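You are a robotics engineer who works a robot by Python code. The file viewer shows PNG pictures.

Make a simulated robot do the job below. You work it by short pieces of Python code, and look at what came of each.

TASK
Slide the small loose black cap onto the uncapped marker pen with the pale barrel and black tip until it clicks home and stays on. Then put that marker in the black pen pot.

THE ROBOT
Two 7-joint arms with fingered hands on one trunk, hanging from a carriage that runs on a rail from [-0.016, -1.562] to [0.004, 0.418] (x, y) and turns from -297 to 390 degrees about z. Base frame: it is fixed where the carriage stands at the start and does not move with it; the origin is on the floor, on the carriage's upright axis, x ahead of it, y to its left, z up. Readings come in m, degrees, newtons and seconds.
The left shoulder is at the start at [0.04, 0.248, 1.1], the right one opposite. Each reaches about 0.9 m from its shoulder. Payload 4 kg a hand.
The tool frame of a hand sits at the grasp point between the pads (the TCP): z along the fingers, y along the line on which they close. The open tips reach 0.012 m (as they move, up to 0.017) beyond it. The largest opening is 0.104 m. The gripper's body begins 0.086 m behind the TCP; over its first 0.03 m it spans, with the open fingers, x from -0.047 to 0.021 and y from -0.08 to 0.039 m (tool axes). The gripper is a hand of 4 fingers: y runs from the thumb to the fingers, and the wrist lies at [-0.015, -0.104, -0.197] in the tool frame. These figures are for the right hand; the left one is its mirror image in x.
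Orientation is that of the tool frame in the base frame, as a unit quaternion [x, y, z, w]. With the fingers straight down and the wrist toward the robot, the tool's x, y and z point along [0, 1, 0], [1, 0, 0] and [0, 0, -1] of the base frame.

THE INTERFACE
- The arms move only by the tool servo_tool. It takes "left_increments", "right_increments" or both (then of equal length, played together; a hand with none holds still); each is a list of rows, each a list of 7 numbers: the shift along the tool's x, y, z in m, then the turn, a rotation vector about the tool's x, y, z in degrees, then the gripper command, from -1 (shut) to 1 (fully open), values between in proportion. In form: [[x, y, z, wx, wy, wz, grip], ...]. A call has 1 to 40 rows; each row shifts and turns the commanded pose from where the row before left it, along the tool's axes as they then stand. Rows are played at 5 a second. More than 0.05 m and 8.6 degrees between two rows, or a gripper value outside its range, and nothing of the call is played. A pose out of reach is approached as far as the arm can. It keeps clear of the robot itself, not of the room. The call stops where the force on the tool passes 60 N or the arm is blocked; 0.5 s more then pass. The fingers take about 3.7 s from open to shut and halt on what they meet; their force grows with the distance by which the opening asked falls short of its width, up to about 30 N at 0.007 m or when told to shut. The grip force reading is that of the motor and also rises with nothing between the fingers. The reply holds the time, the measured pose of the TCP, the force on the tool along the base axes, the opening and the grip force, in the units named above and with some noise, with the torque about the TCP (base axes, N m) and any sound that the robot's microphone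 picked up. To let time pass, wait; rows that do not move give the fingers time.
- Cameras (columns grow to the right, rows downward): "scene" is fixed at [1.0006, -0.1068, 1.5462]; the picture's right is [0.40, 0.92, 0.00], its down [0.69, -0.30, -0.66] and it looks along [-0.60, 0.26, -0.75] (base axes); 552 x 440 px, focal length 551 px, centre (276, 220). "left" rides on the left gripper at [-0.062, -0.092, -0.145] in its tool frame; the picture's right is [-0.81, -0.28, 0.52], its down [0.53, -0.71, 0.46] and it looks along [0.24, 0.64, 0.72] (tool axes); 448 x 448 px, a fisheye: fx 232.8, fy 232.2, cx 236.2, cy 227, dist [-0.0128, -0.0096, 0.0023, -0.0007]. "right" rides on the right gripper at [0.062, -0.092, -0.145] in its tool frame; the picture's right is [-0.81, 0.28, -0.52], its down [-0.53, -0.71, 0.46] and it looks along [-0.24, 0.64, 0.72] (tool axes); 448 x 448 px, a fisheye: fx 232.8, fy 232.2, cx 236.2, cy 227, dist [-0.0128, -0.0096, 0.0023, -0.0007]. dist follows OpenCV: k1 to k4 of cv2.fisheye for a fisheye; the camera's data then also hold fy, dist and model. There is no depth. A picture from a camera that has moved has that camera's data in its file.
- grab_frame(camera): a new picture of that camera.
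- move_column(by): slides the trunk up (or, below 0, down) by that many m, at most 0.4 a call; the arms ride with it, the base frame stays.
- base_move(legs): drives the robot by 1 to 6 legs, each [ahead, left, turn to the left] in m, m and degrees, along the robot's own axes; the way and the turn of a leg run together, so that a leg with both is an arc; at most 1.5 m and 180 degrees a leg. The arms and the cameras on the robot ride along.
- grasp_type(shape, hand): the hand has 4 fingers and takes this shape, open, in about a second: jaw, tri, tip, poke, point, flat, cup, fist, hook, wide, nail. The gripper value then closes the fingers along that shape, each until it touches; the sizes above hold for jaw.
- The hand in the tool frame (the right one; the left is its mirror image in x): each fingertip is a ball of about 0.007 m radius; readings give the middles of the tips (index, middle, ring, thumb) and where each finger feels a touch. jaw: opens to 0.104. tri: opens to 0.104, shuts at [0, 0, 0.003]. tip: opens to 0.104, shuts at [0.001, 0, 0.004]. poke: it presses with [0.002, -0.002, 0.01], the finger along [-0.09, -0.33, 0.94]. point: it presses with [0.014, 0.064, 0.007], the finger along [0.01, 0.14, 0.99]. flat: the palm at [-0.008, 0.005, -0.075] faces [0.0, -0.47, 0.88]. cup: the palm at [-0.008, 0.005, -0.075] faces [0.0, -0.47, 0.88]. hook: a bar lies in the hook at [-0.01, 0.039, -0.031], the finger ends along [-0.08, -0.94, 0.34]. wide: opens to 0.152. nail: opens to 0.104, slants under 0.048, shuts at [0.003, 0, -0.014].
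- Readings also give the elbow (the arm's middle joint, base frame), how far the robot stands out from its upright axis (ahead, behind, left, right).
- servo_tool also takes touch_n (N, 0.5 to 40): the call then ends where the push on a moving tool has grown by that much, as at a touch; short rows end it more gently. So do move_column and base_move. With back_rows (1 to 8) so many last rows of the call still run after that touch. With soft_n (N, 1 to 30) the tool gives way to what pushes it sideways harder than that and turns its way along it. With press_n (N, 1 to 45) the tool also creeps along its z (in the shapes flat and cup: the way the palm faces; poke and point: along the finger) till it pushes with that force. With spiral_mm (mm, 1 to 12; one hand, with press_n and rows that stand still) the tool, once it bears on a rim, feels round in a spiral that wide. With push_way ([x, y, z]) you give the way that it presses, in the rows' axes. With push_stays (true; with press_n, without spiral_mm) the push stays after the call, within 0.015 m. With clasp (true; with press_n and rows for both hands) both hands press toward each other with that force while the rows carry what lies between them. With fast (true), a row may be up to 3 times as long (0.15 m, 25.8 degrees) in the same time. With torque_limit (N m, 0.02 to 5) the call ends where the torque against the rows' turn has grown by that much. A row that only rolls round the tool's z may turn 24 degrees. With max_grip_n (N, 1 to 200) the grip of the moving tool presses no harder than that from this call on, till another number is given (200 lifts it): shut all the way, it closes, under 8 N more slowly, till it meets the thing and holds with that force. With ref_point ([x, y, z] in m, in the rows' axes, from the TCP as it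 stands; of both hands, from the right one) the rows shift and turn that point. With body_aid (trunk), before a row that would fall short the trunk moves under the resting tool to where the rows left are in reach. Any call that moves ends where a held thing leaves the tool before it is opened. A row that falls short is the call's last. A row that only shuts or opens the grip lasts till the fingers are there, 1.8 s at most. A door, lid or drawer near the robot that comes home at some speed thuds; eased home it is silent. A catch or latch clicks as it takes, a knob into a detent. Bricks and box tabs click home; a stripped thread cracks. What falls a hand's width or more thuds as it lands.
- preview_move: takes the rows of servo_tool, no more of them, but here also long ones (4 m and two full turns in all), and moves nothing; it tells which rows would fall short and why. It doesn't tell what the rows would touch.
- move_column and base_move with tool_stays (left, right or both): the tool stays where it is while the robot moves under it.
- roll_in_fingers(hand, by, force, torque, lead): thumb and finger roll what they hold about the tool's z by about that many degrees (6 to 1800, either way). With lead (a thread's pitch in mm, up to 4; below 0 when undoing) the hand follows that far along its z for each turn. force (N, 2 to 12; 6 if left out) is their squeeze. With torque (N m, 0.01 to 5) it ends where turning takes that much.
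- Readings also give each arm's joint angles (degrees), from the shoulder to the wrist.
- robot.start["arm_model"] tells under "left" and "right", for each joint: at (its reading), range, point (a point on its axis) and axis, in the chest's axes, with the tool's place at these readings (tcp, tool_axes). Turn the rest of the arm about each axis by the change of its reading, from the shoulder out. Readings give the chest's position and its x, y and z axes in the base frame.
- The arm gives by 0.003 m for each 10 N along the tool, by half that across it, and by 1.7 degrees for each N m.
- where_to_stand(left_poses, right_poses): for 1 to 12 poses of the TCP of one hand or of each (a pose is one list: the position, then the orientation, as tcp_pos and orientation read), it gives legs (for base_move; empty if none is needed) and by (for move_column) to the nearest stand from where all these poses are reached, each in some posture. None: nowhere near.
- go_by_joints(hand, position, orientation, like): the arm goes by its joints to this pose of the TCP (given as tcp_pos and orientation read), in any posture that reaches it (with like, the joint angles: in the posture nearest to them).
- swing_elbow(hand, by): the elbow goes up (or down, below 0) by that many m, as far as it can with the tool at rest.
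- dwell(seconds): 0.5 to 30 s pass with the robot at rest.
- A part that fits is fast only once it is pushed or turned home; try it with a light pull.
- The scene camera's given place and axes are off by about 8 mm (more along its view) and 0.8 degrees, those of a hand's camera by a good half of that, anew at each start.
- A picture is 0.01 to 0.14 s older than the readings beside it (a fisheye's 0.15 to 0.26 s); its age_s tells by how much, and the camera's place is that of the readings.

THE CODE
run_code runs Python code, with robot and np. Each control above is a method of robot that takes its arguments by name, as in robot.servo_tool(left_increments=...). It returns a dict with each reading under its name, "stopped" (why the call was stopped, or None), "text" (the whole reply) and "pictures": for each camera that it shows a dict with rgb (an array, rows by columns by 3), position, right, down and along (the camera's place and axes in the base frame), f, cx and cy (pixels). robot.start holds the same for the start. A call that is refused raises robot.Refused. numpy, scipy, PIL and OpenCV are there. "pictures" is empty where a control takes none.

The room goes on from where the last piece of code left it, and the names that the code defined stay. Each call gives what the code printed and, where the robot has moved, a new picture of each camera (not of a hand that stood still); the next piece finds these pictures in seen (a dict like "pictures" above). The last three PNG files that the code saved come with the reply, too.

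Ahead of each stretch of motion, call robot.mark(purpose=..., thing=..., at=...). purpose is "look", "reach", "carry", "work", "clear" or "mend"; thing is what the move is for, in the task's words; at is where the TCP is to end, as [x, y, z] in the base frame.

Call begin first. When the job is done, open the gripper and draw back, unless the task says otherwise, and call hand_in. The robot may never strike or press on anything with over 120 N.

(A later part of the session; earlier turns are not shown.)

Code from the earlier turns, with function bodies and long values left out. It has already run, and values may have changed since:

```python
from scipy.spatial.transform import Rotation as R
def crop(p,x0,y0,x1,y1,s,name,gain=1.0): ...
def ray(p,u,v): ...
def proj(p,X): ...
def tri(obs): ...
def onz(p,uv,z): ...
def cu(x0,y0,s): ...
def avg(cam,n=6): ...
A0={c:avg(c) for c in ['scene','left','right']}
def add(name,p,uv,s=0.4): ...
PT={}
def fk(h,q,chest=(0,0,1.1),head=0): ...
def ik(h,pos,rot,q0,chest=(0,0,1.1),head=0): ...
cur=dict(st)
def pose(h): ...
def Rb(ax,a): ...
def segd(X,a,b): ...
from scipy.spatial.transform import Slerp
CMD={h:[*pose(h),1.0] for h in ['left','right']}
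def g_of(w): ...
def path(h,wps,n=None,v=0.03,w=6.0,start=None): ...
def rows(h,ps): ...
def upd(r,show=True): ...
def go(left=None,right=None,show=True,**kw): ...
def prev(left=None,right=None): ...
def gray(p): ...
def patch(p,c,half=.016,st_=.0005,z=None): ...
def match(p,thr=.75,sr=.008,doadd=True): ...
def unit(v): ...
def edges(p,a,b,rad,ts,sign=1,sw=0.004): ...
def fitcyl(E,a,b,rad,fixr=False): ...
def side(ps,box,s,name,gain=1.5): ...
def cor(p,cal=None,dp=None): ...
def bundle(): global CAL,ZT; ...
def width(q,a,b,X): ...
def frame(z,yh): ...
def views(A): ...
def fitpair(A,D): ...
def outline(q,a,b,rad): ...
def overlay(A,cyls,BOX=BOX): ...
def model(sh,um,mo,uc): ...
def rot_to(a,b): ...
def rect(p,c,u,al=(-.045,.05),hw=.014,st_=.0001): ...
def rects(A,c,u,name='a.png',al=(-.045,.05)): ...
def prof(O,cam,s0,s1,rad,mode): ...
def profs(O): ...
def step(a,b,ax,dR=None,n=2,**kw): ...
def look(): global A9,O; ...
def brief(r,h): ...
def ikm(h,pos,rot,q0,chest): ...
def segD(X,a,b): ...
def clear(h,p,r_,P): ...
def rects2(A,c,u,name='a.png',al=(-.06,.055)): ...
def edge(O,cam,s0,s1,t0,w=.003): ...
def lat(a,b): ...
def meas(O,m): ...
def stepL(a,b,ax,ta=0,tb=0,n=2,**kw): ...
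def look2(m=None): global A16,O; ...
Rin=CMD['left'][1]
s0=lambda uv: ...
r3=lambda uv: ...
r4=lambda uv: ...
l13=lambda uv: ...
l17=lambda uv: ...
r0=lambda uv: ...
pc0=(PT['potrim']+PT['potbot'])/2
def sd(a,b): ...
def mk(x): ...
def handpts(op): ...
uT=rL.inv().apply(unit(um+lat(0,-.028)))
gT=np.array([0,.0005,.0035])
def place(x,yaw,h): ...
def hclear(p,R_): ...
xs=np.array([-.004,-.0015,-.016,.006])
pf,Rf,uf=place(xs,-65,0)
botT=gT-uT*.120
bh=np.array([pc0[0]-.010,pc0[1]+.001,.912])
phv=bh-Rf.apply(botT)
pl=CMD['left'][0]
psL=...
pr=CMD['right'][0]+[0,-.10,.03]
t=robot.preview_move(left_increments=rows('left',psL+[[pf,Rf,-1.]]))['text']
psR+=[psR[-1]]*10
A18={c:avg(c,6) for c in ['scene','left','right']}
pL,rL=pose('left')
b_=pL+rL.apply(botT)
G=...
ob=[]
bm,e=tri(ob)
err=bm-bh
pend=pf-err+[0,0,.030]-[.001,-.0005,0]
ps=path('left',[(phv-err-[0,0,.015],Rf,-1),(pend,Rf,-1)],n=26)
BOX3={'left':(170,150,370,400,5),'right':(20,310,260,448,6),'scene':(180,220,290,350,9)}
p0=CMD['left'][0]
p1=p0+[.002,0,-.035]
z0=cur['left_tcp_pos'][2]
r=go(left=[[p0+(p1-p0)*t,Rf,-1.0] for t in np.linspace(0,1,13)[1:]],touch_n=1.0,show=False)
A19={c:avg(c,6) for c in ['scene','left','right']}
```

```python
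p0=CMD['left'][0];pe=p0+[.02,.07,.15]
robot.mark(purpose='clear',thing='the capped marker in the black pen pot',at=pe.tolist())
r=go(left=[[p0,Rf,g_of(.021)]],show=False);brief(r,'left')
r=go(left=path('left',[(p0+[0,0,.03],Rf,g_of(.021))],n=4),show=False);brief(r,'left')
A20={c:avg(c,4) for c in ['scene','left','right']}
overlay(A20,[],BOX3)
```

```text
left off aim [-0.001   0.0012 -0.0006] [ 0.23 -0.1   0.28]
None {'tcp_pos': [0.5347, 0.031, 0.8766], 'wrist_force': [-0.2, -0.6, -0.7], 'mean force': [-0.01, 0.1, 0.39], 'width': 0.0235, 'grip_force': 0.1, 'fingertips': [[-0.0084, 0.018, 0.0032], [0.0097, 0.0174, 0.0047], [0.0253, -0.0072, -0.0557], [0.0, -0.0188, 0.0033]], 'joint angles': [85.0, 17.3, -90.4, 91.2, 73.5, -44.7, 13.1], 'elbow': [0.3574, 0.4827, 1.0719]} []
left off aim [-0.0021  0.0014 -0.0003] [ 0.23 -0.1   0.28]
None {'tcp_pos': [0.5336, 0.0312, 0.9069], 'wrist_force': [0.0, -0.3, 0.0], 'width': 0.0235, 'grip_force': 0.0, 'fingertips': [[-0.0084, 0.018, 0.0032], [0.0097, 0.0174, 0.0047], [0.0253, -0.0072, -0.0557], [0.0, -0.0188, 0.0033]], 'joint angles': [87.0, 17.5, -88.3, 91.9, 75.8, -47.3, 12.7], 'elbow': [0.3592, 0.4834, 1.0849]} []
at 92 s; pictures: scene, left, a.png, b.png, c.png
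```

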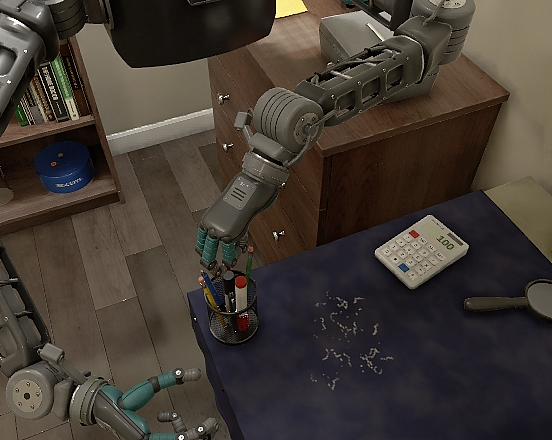

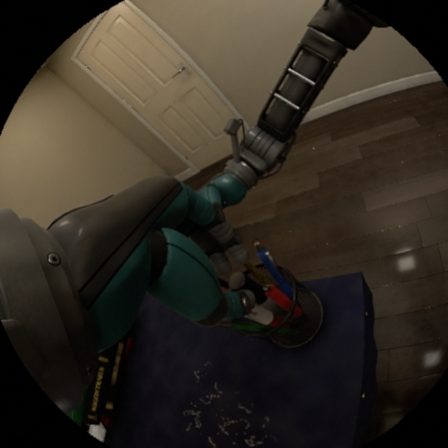

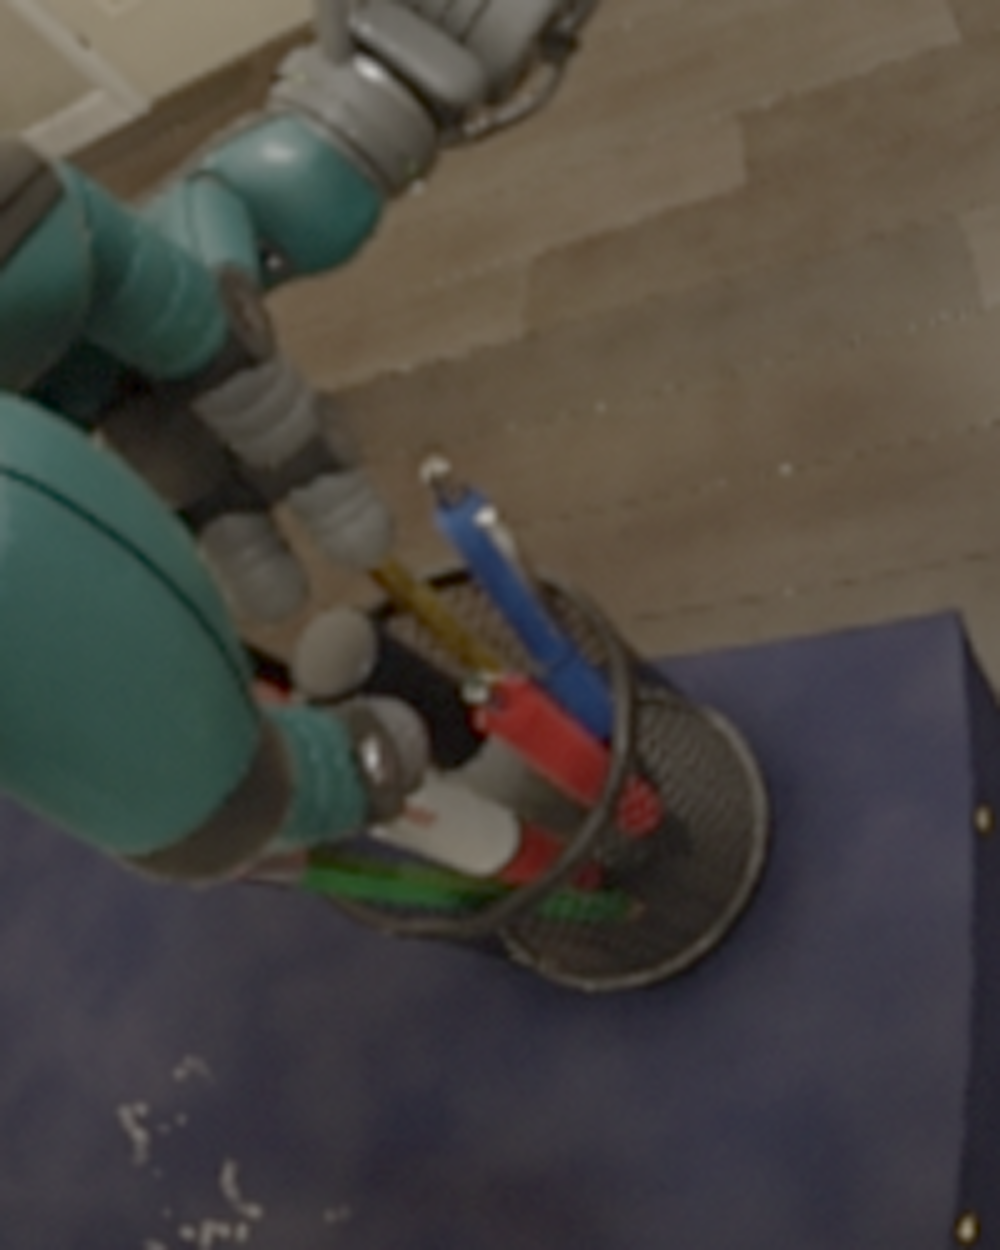

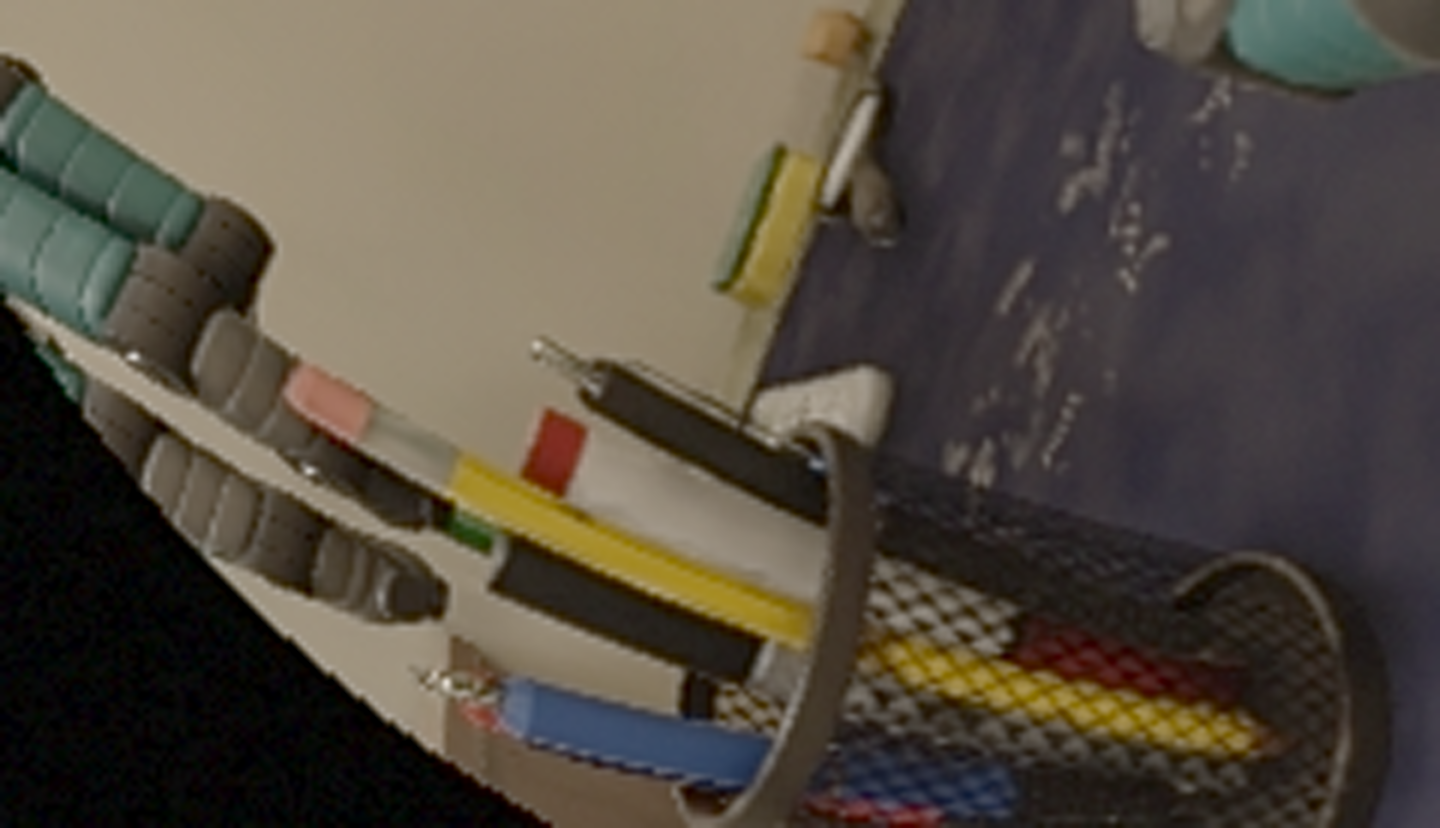

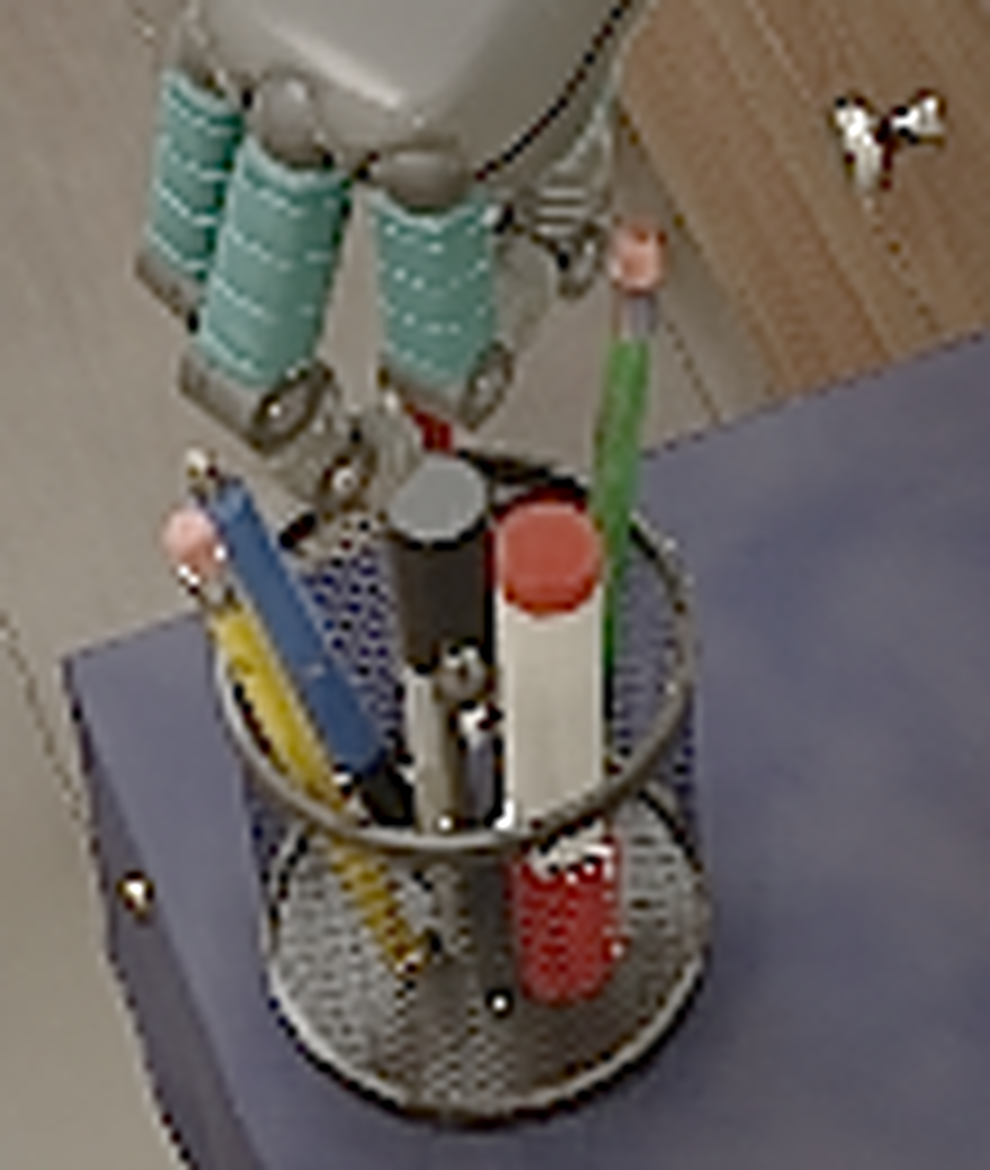

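```python
r=go(left=path('left',[(p0+[0,0,.08],Rf,g_of(.022)),(pe,Rf,g_of(.07))],n=8),show=False);brief(r,'left')
A21={c:avg(c,6) for c in ['scene','left','right']}
side([A0['scene'],A21['scene']],(190,235,270,355),8,'a.png')
crop(A21['right'],20,310,260,448,6,'b.png',1.9)
side([A0['scene'],A21['scene']],(180,0,552,440),2,'c.png')
```

```text
left off aim [-0.0027 -0.0002 -0.0001] [ 0.23 -0.1   0.28]
None {'tcp_pos': [0.553, 0.0996, 1.0271], 'wrist_force': [-0.7, 1.0, -0.1], 'width': 0.0681, 'grip_force': 0.0, 'fingertips': [[-0.0083, 0.0422, 0.0038], [0.0088, 0.042, 0.0041], [0.0253, -0.0072, -0.0557], [0.0007, -0.0428, 0.0023]], 'joint angles': [94.6, 25.6, -79.3, 92.3, 90.4, -57.9, 2.5], 'elbow': [0.3479, 0.5265, 1.1302]} []
at 94 s; pictures: scene, left, a.png, b.png, c.png
```

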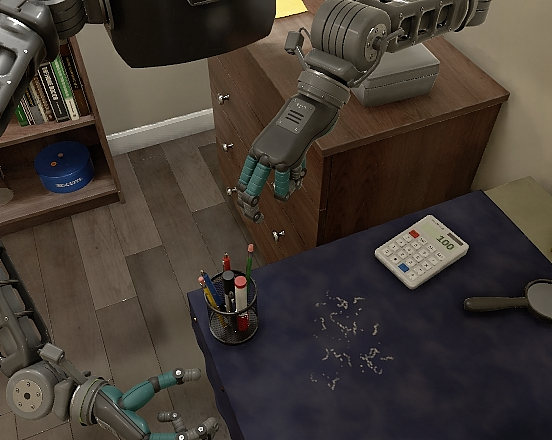

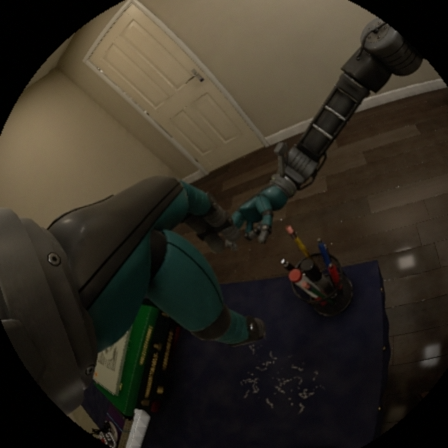

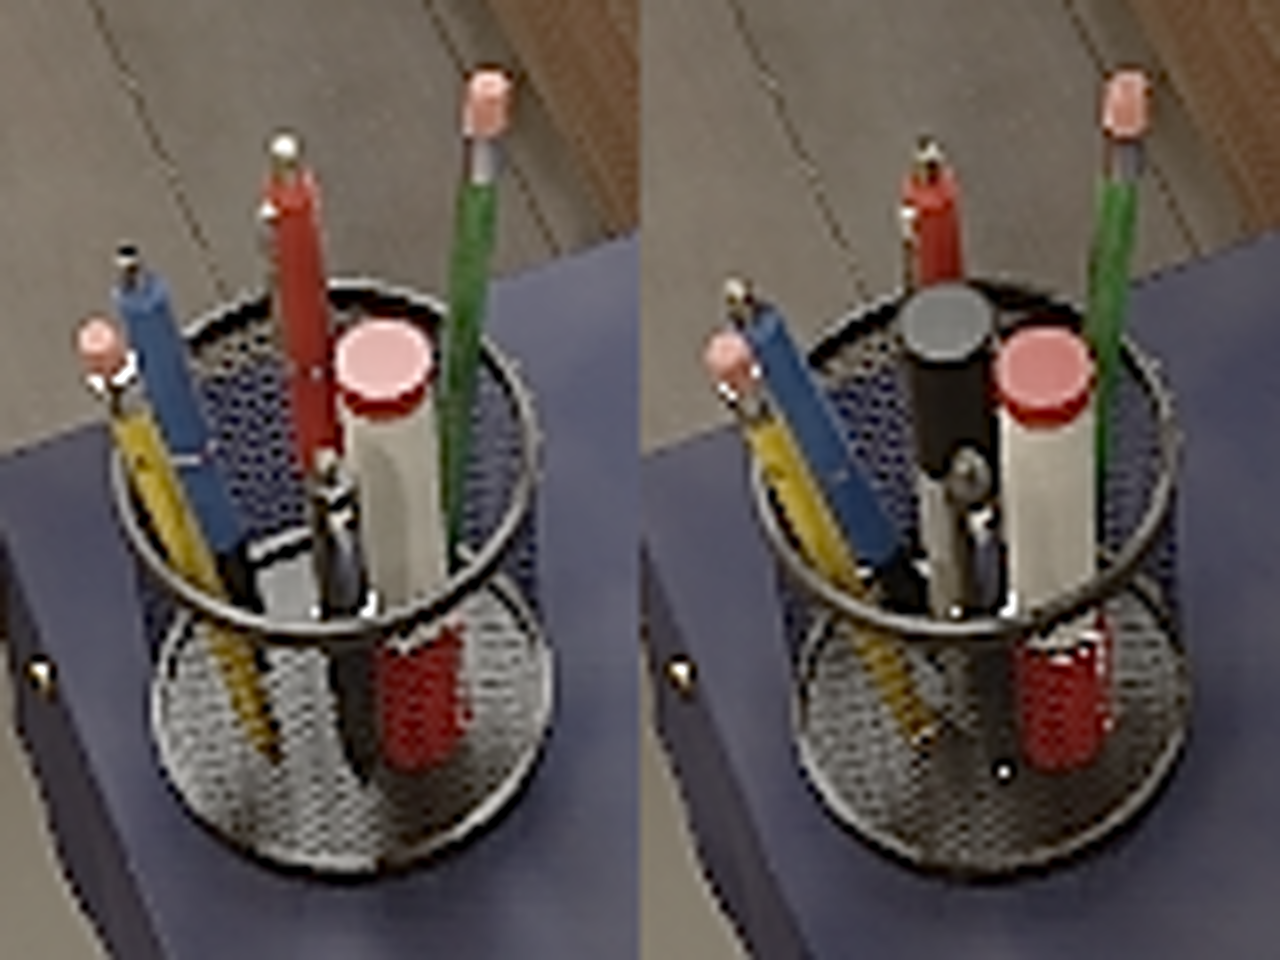

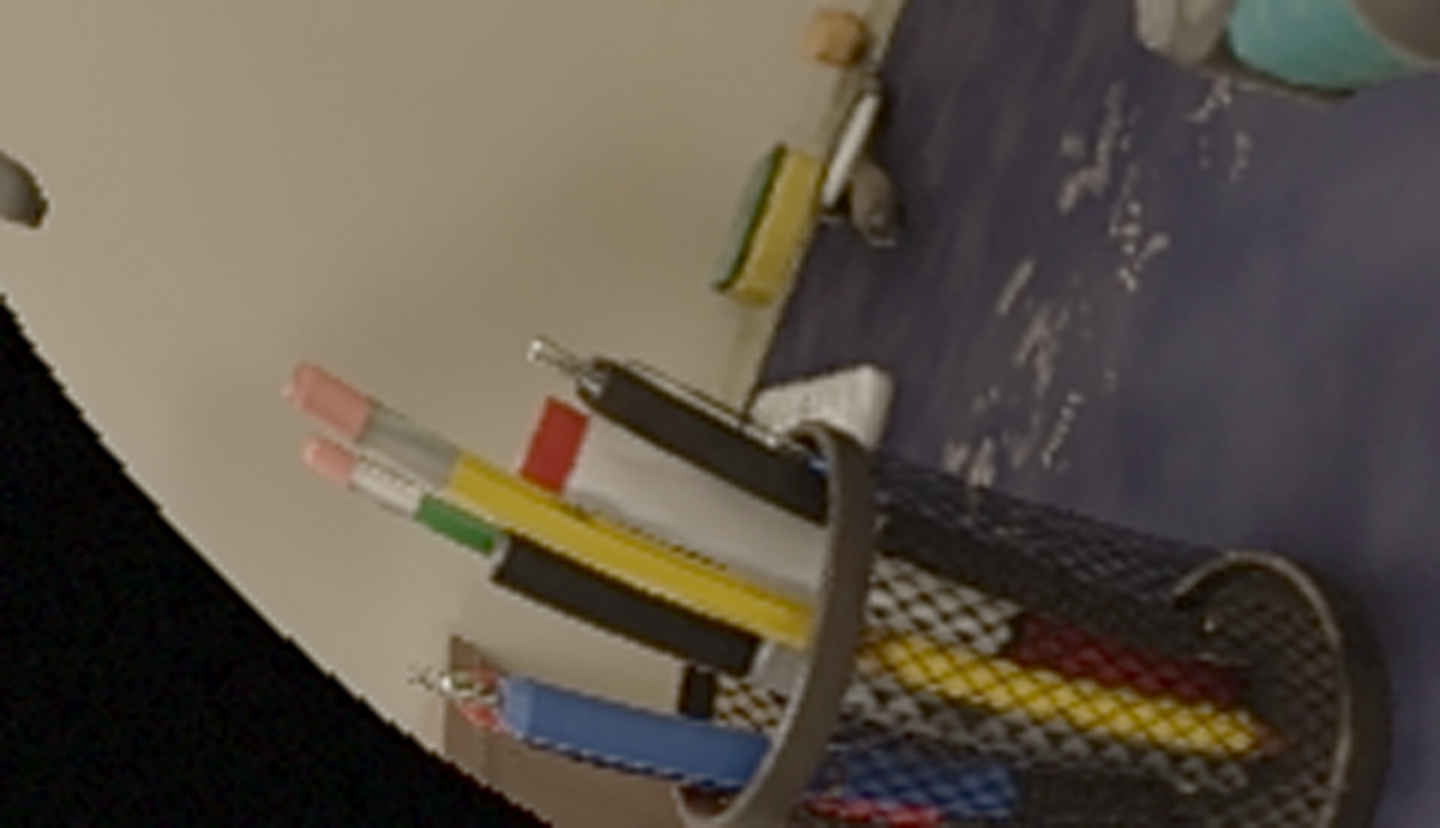

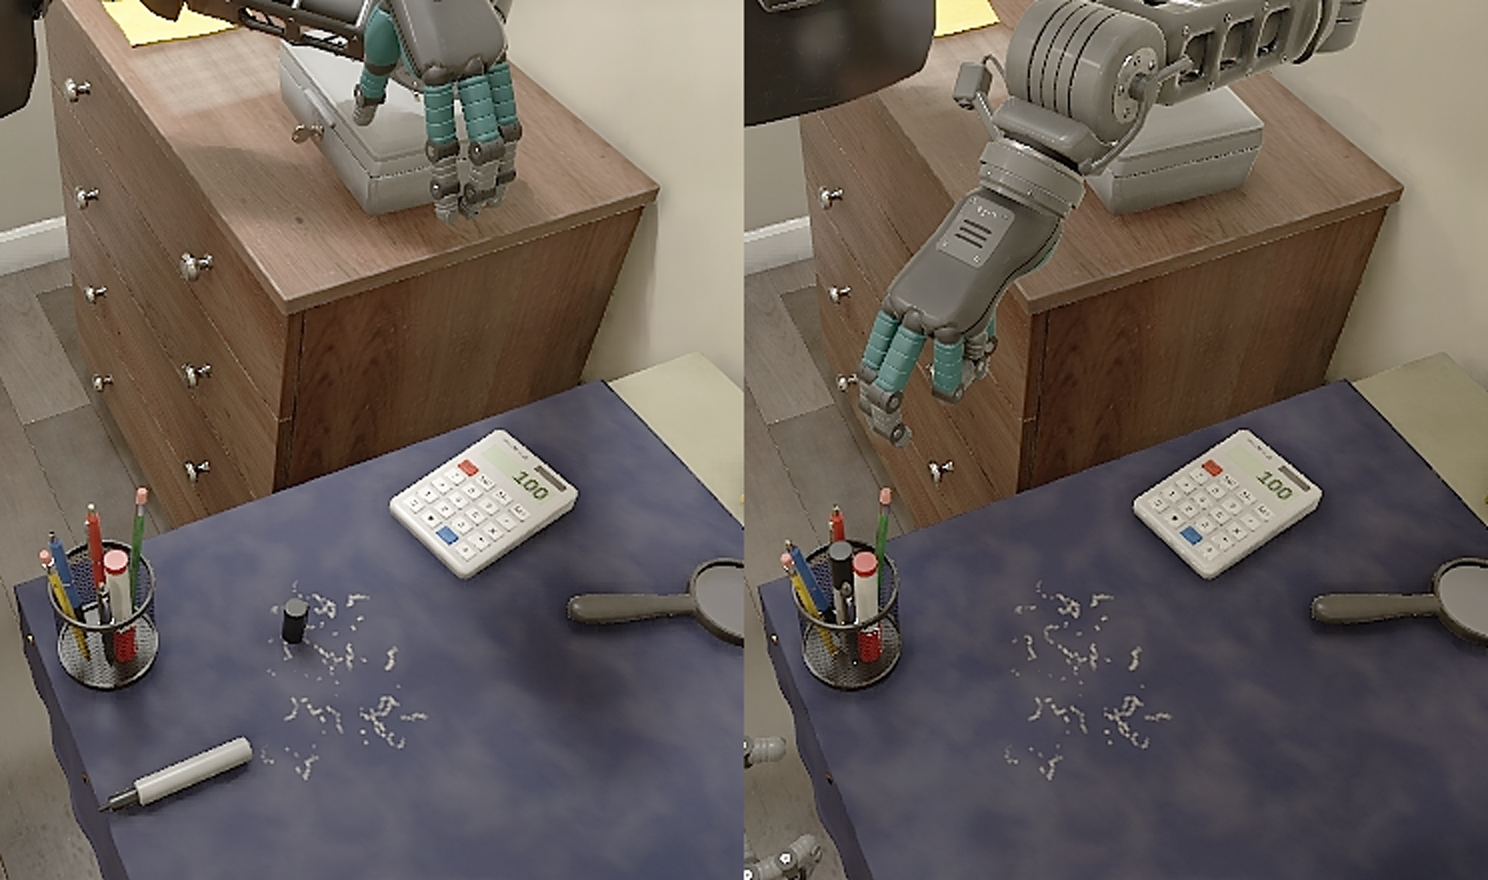

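Request:
hand_in()

```text
Handed in.
```

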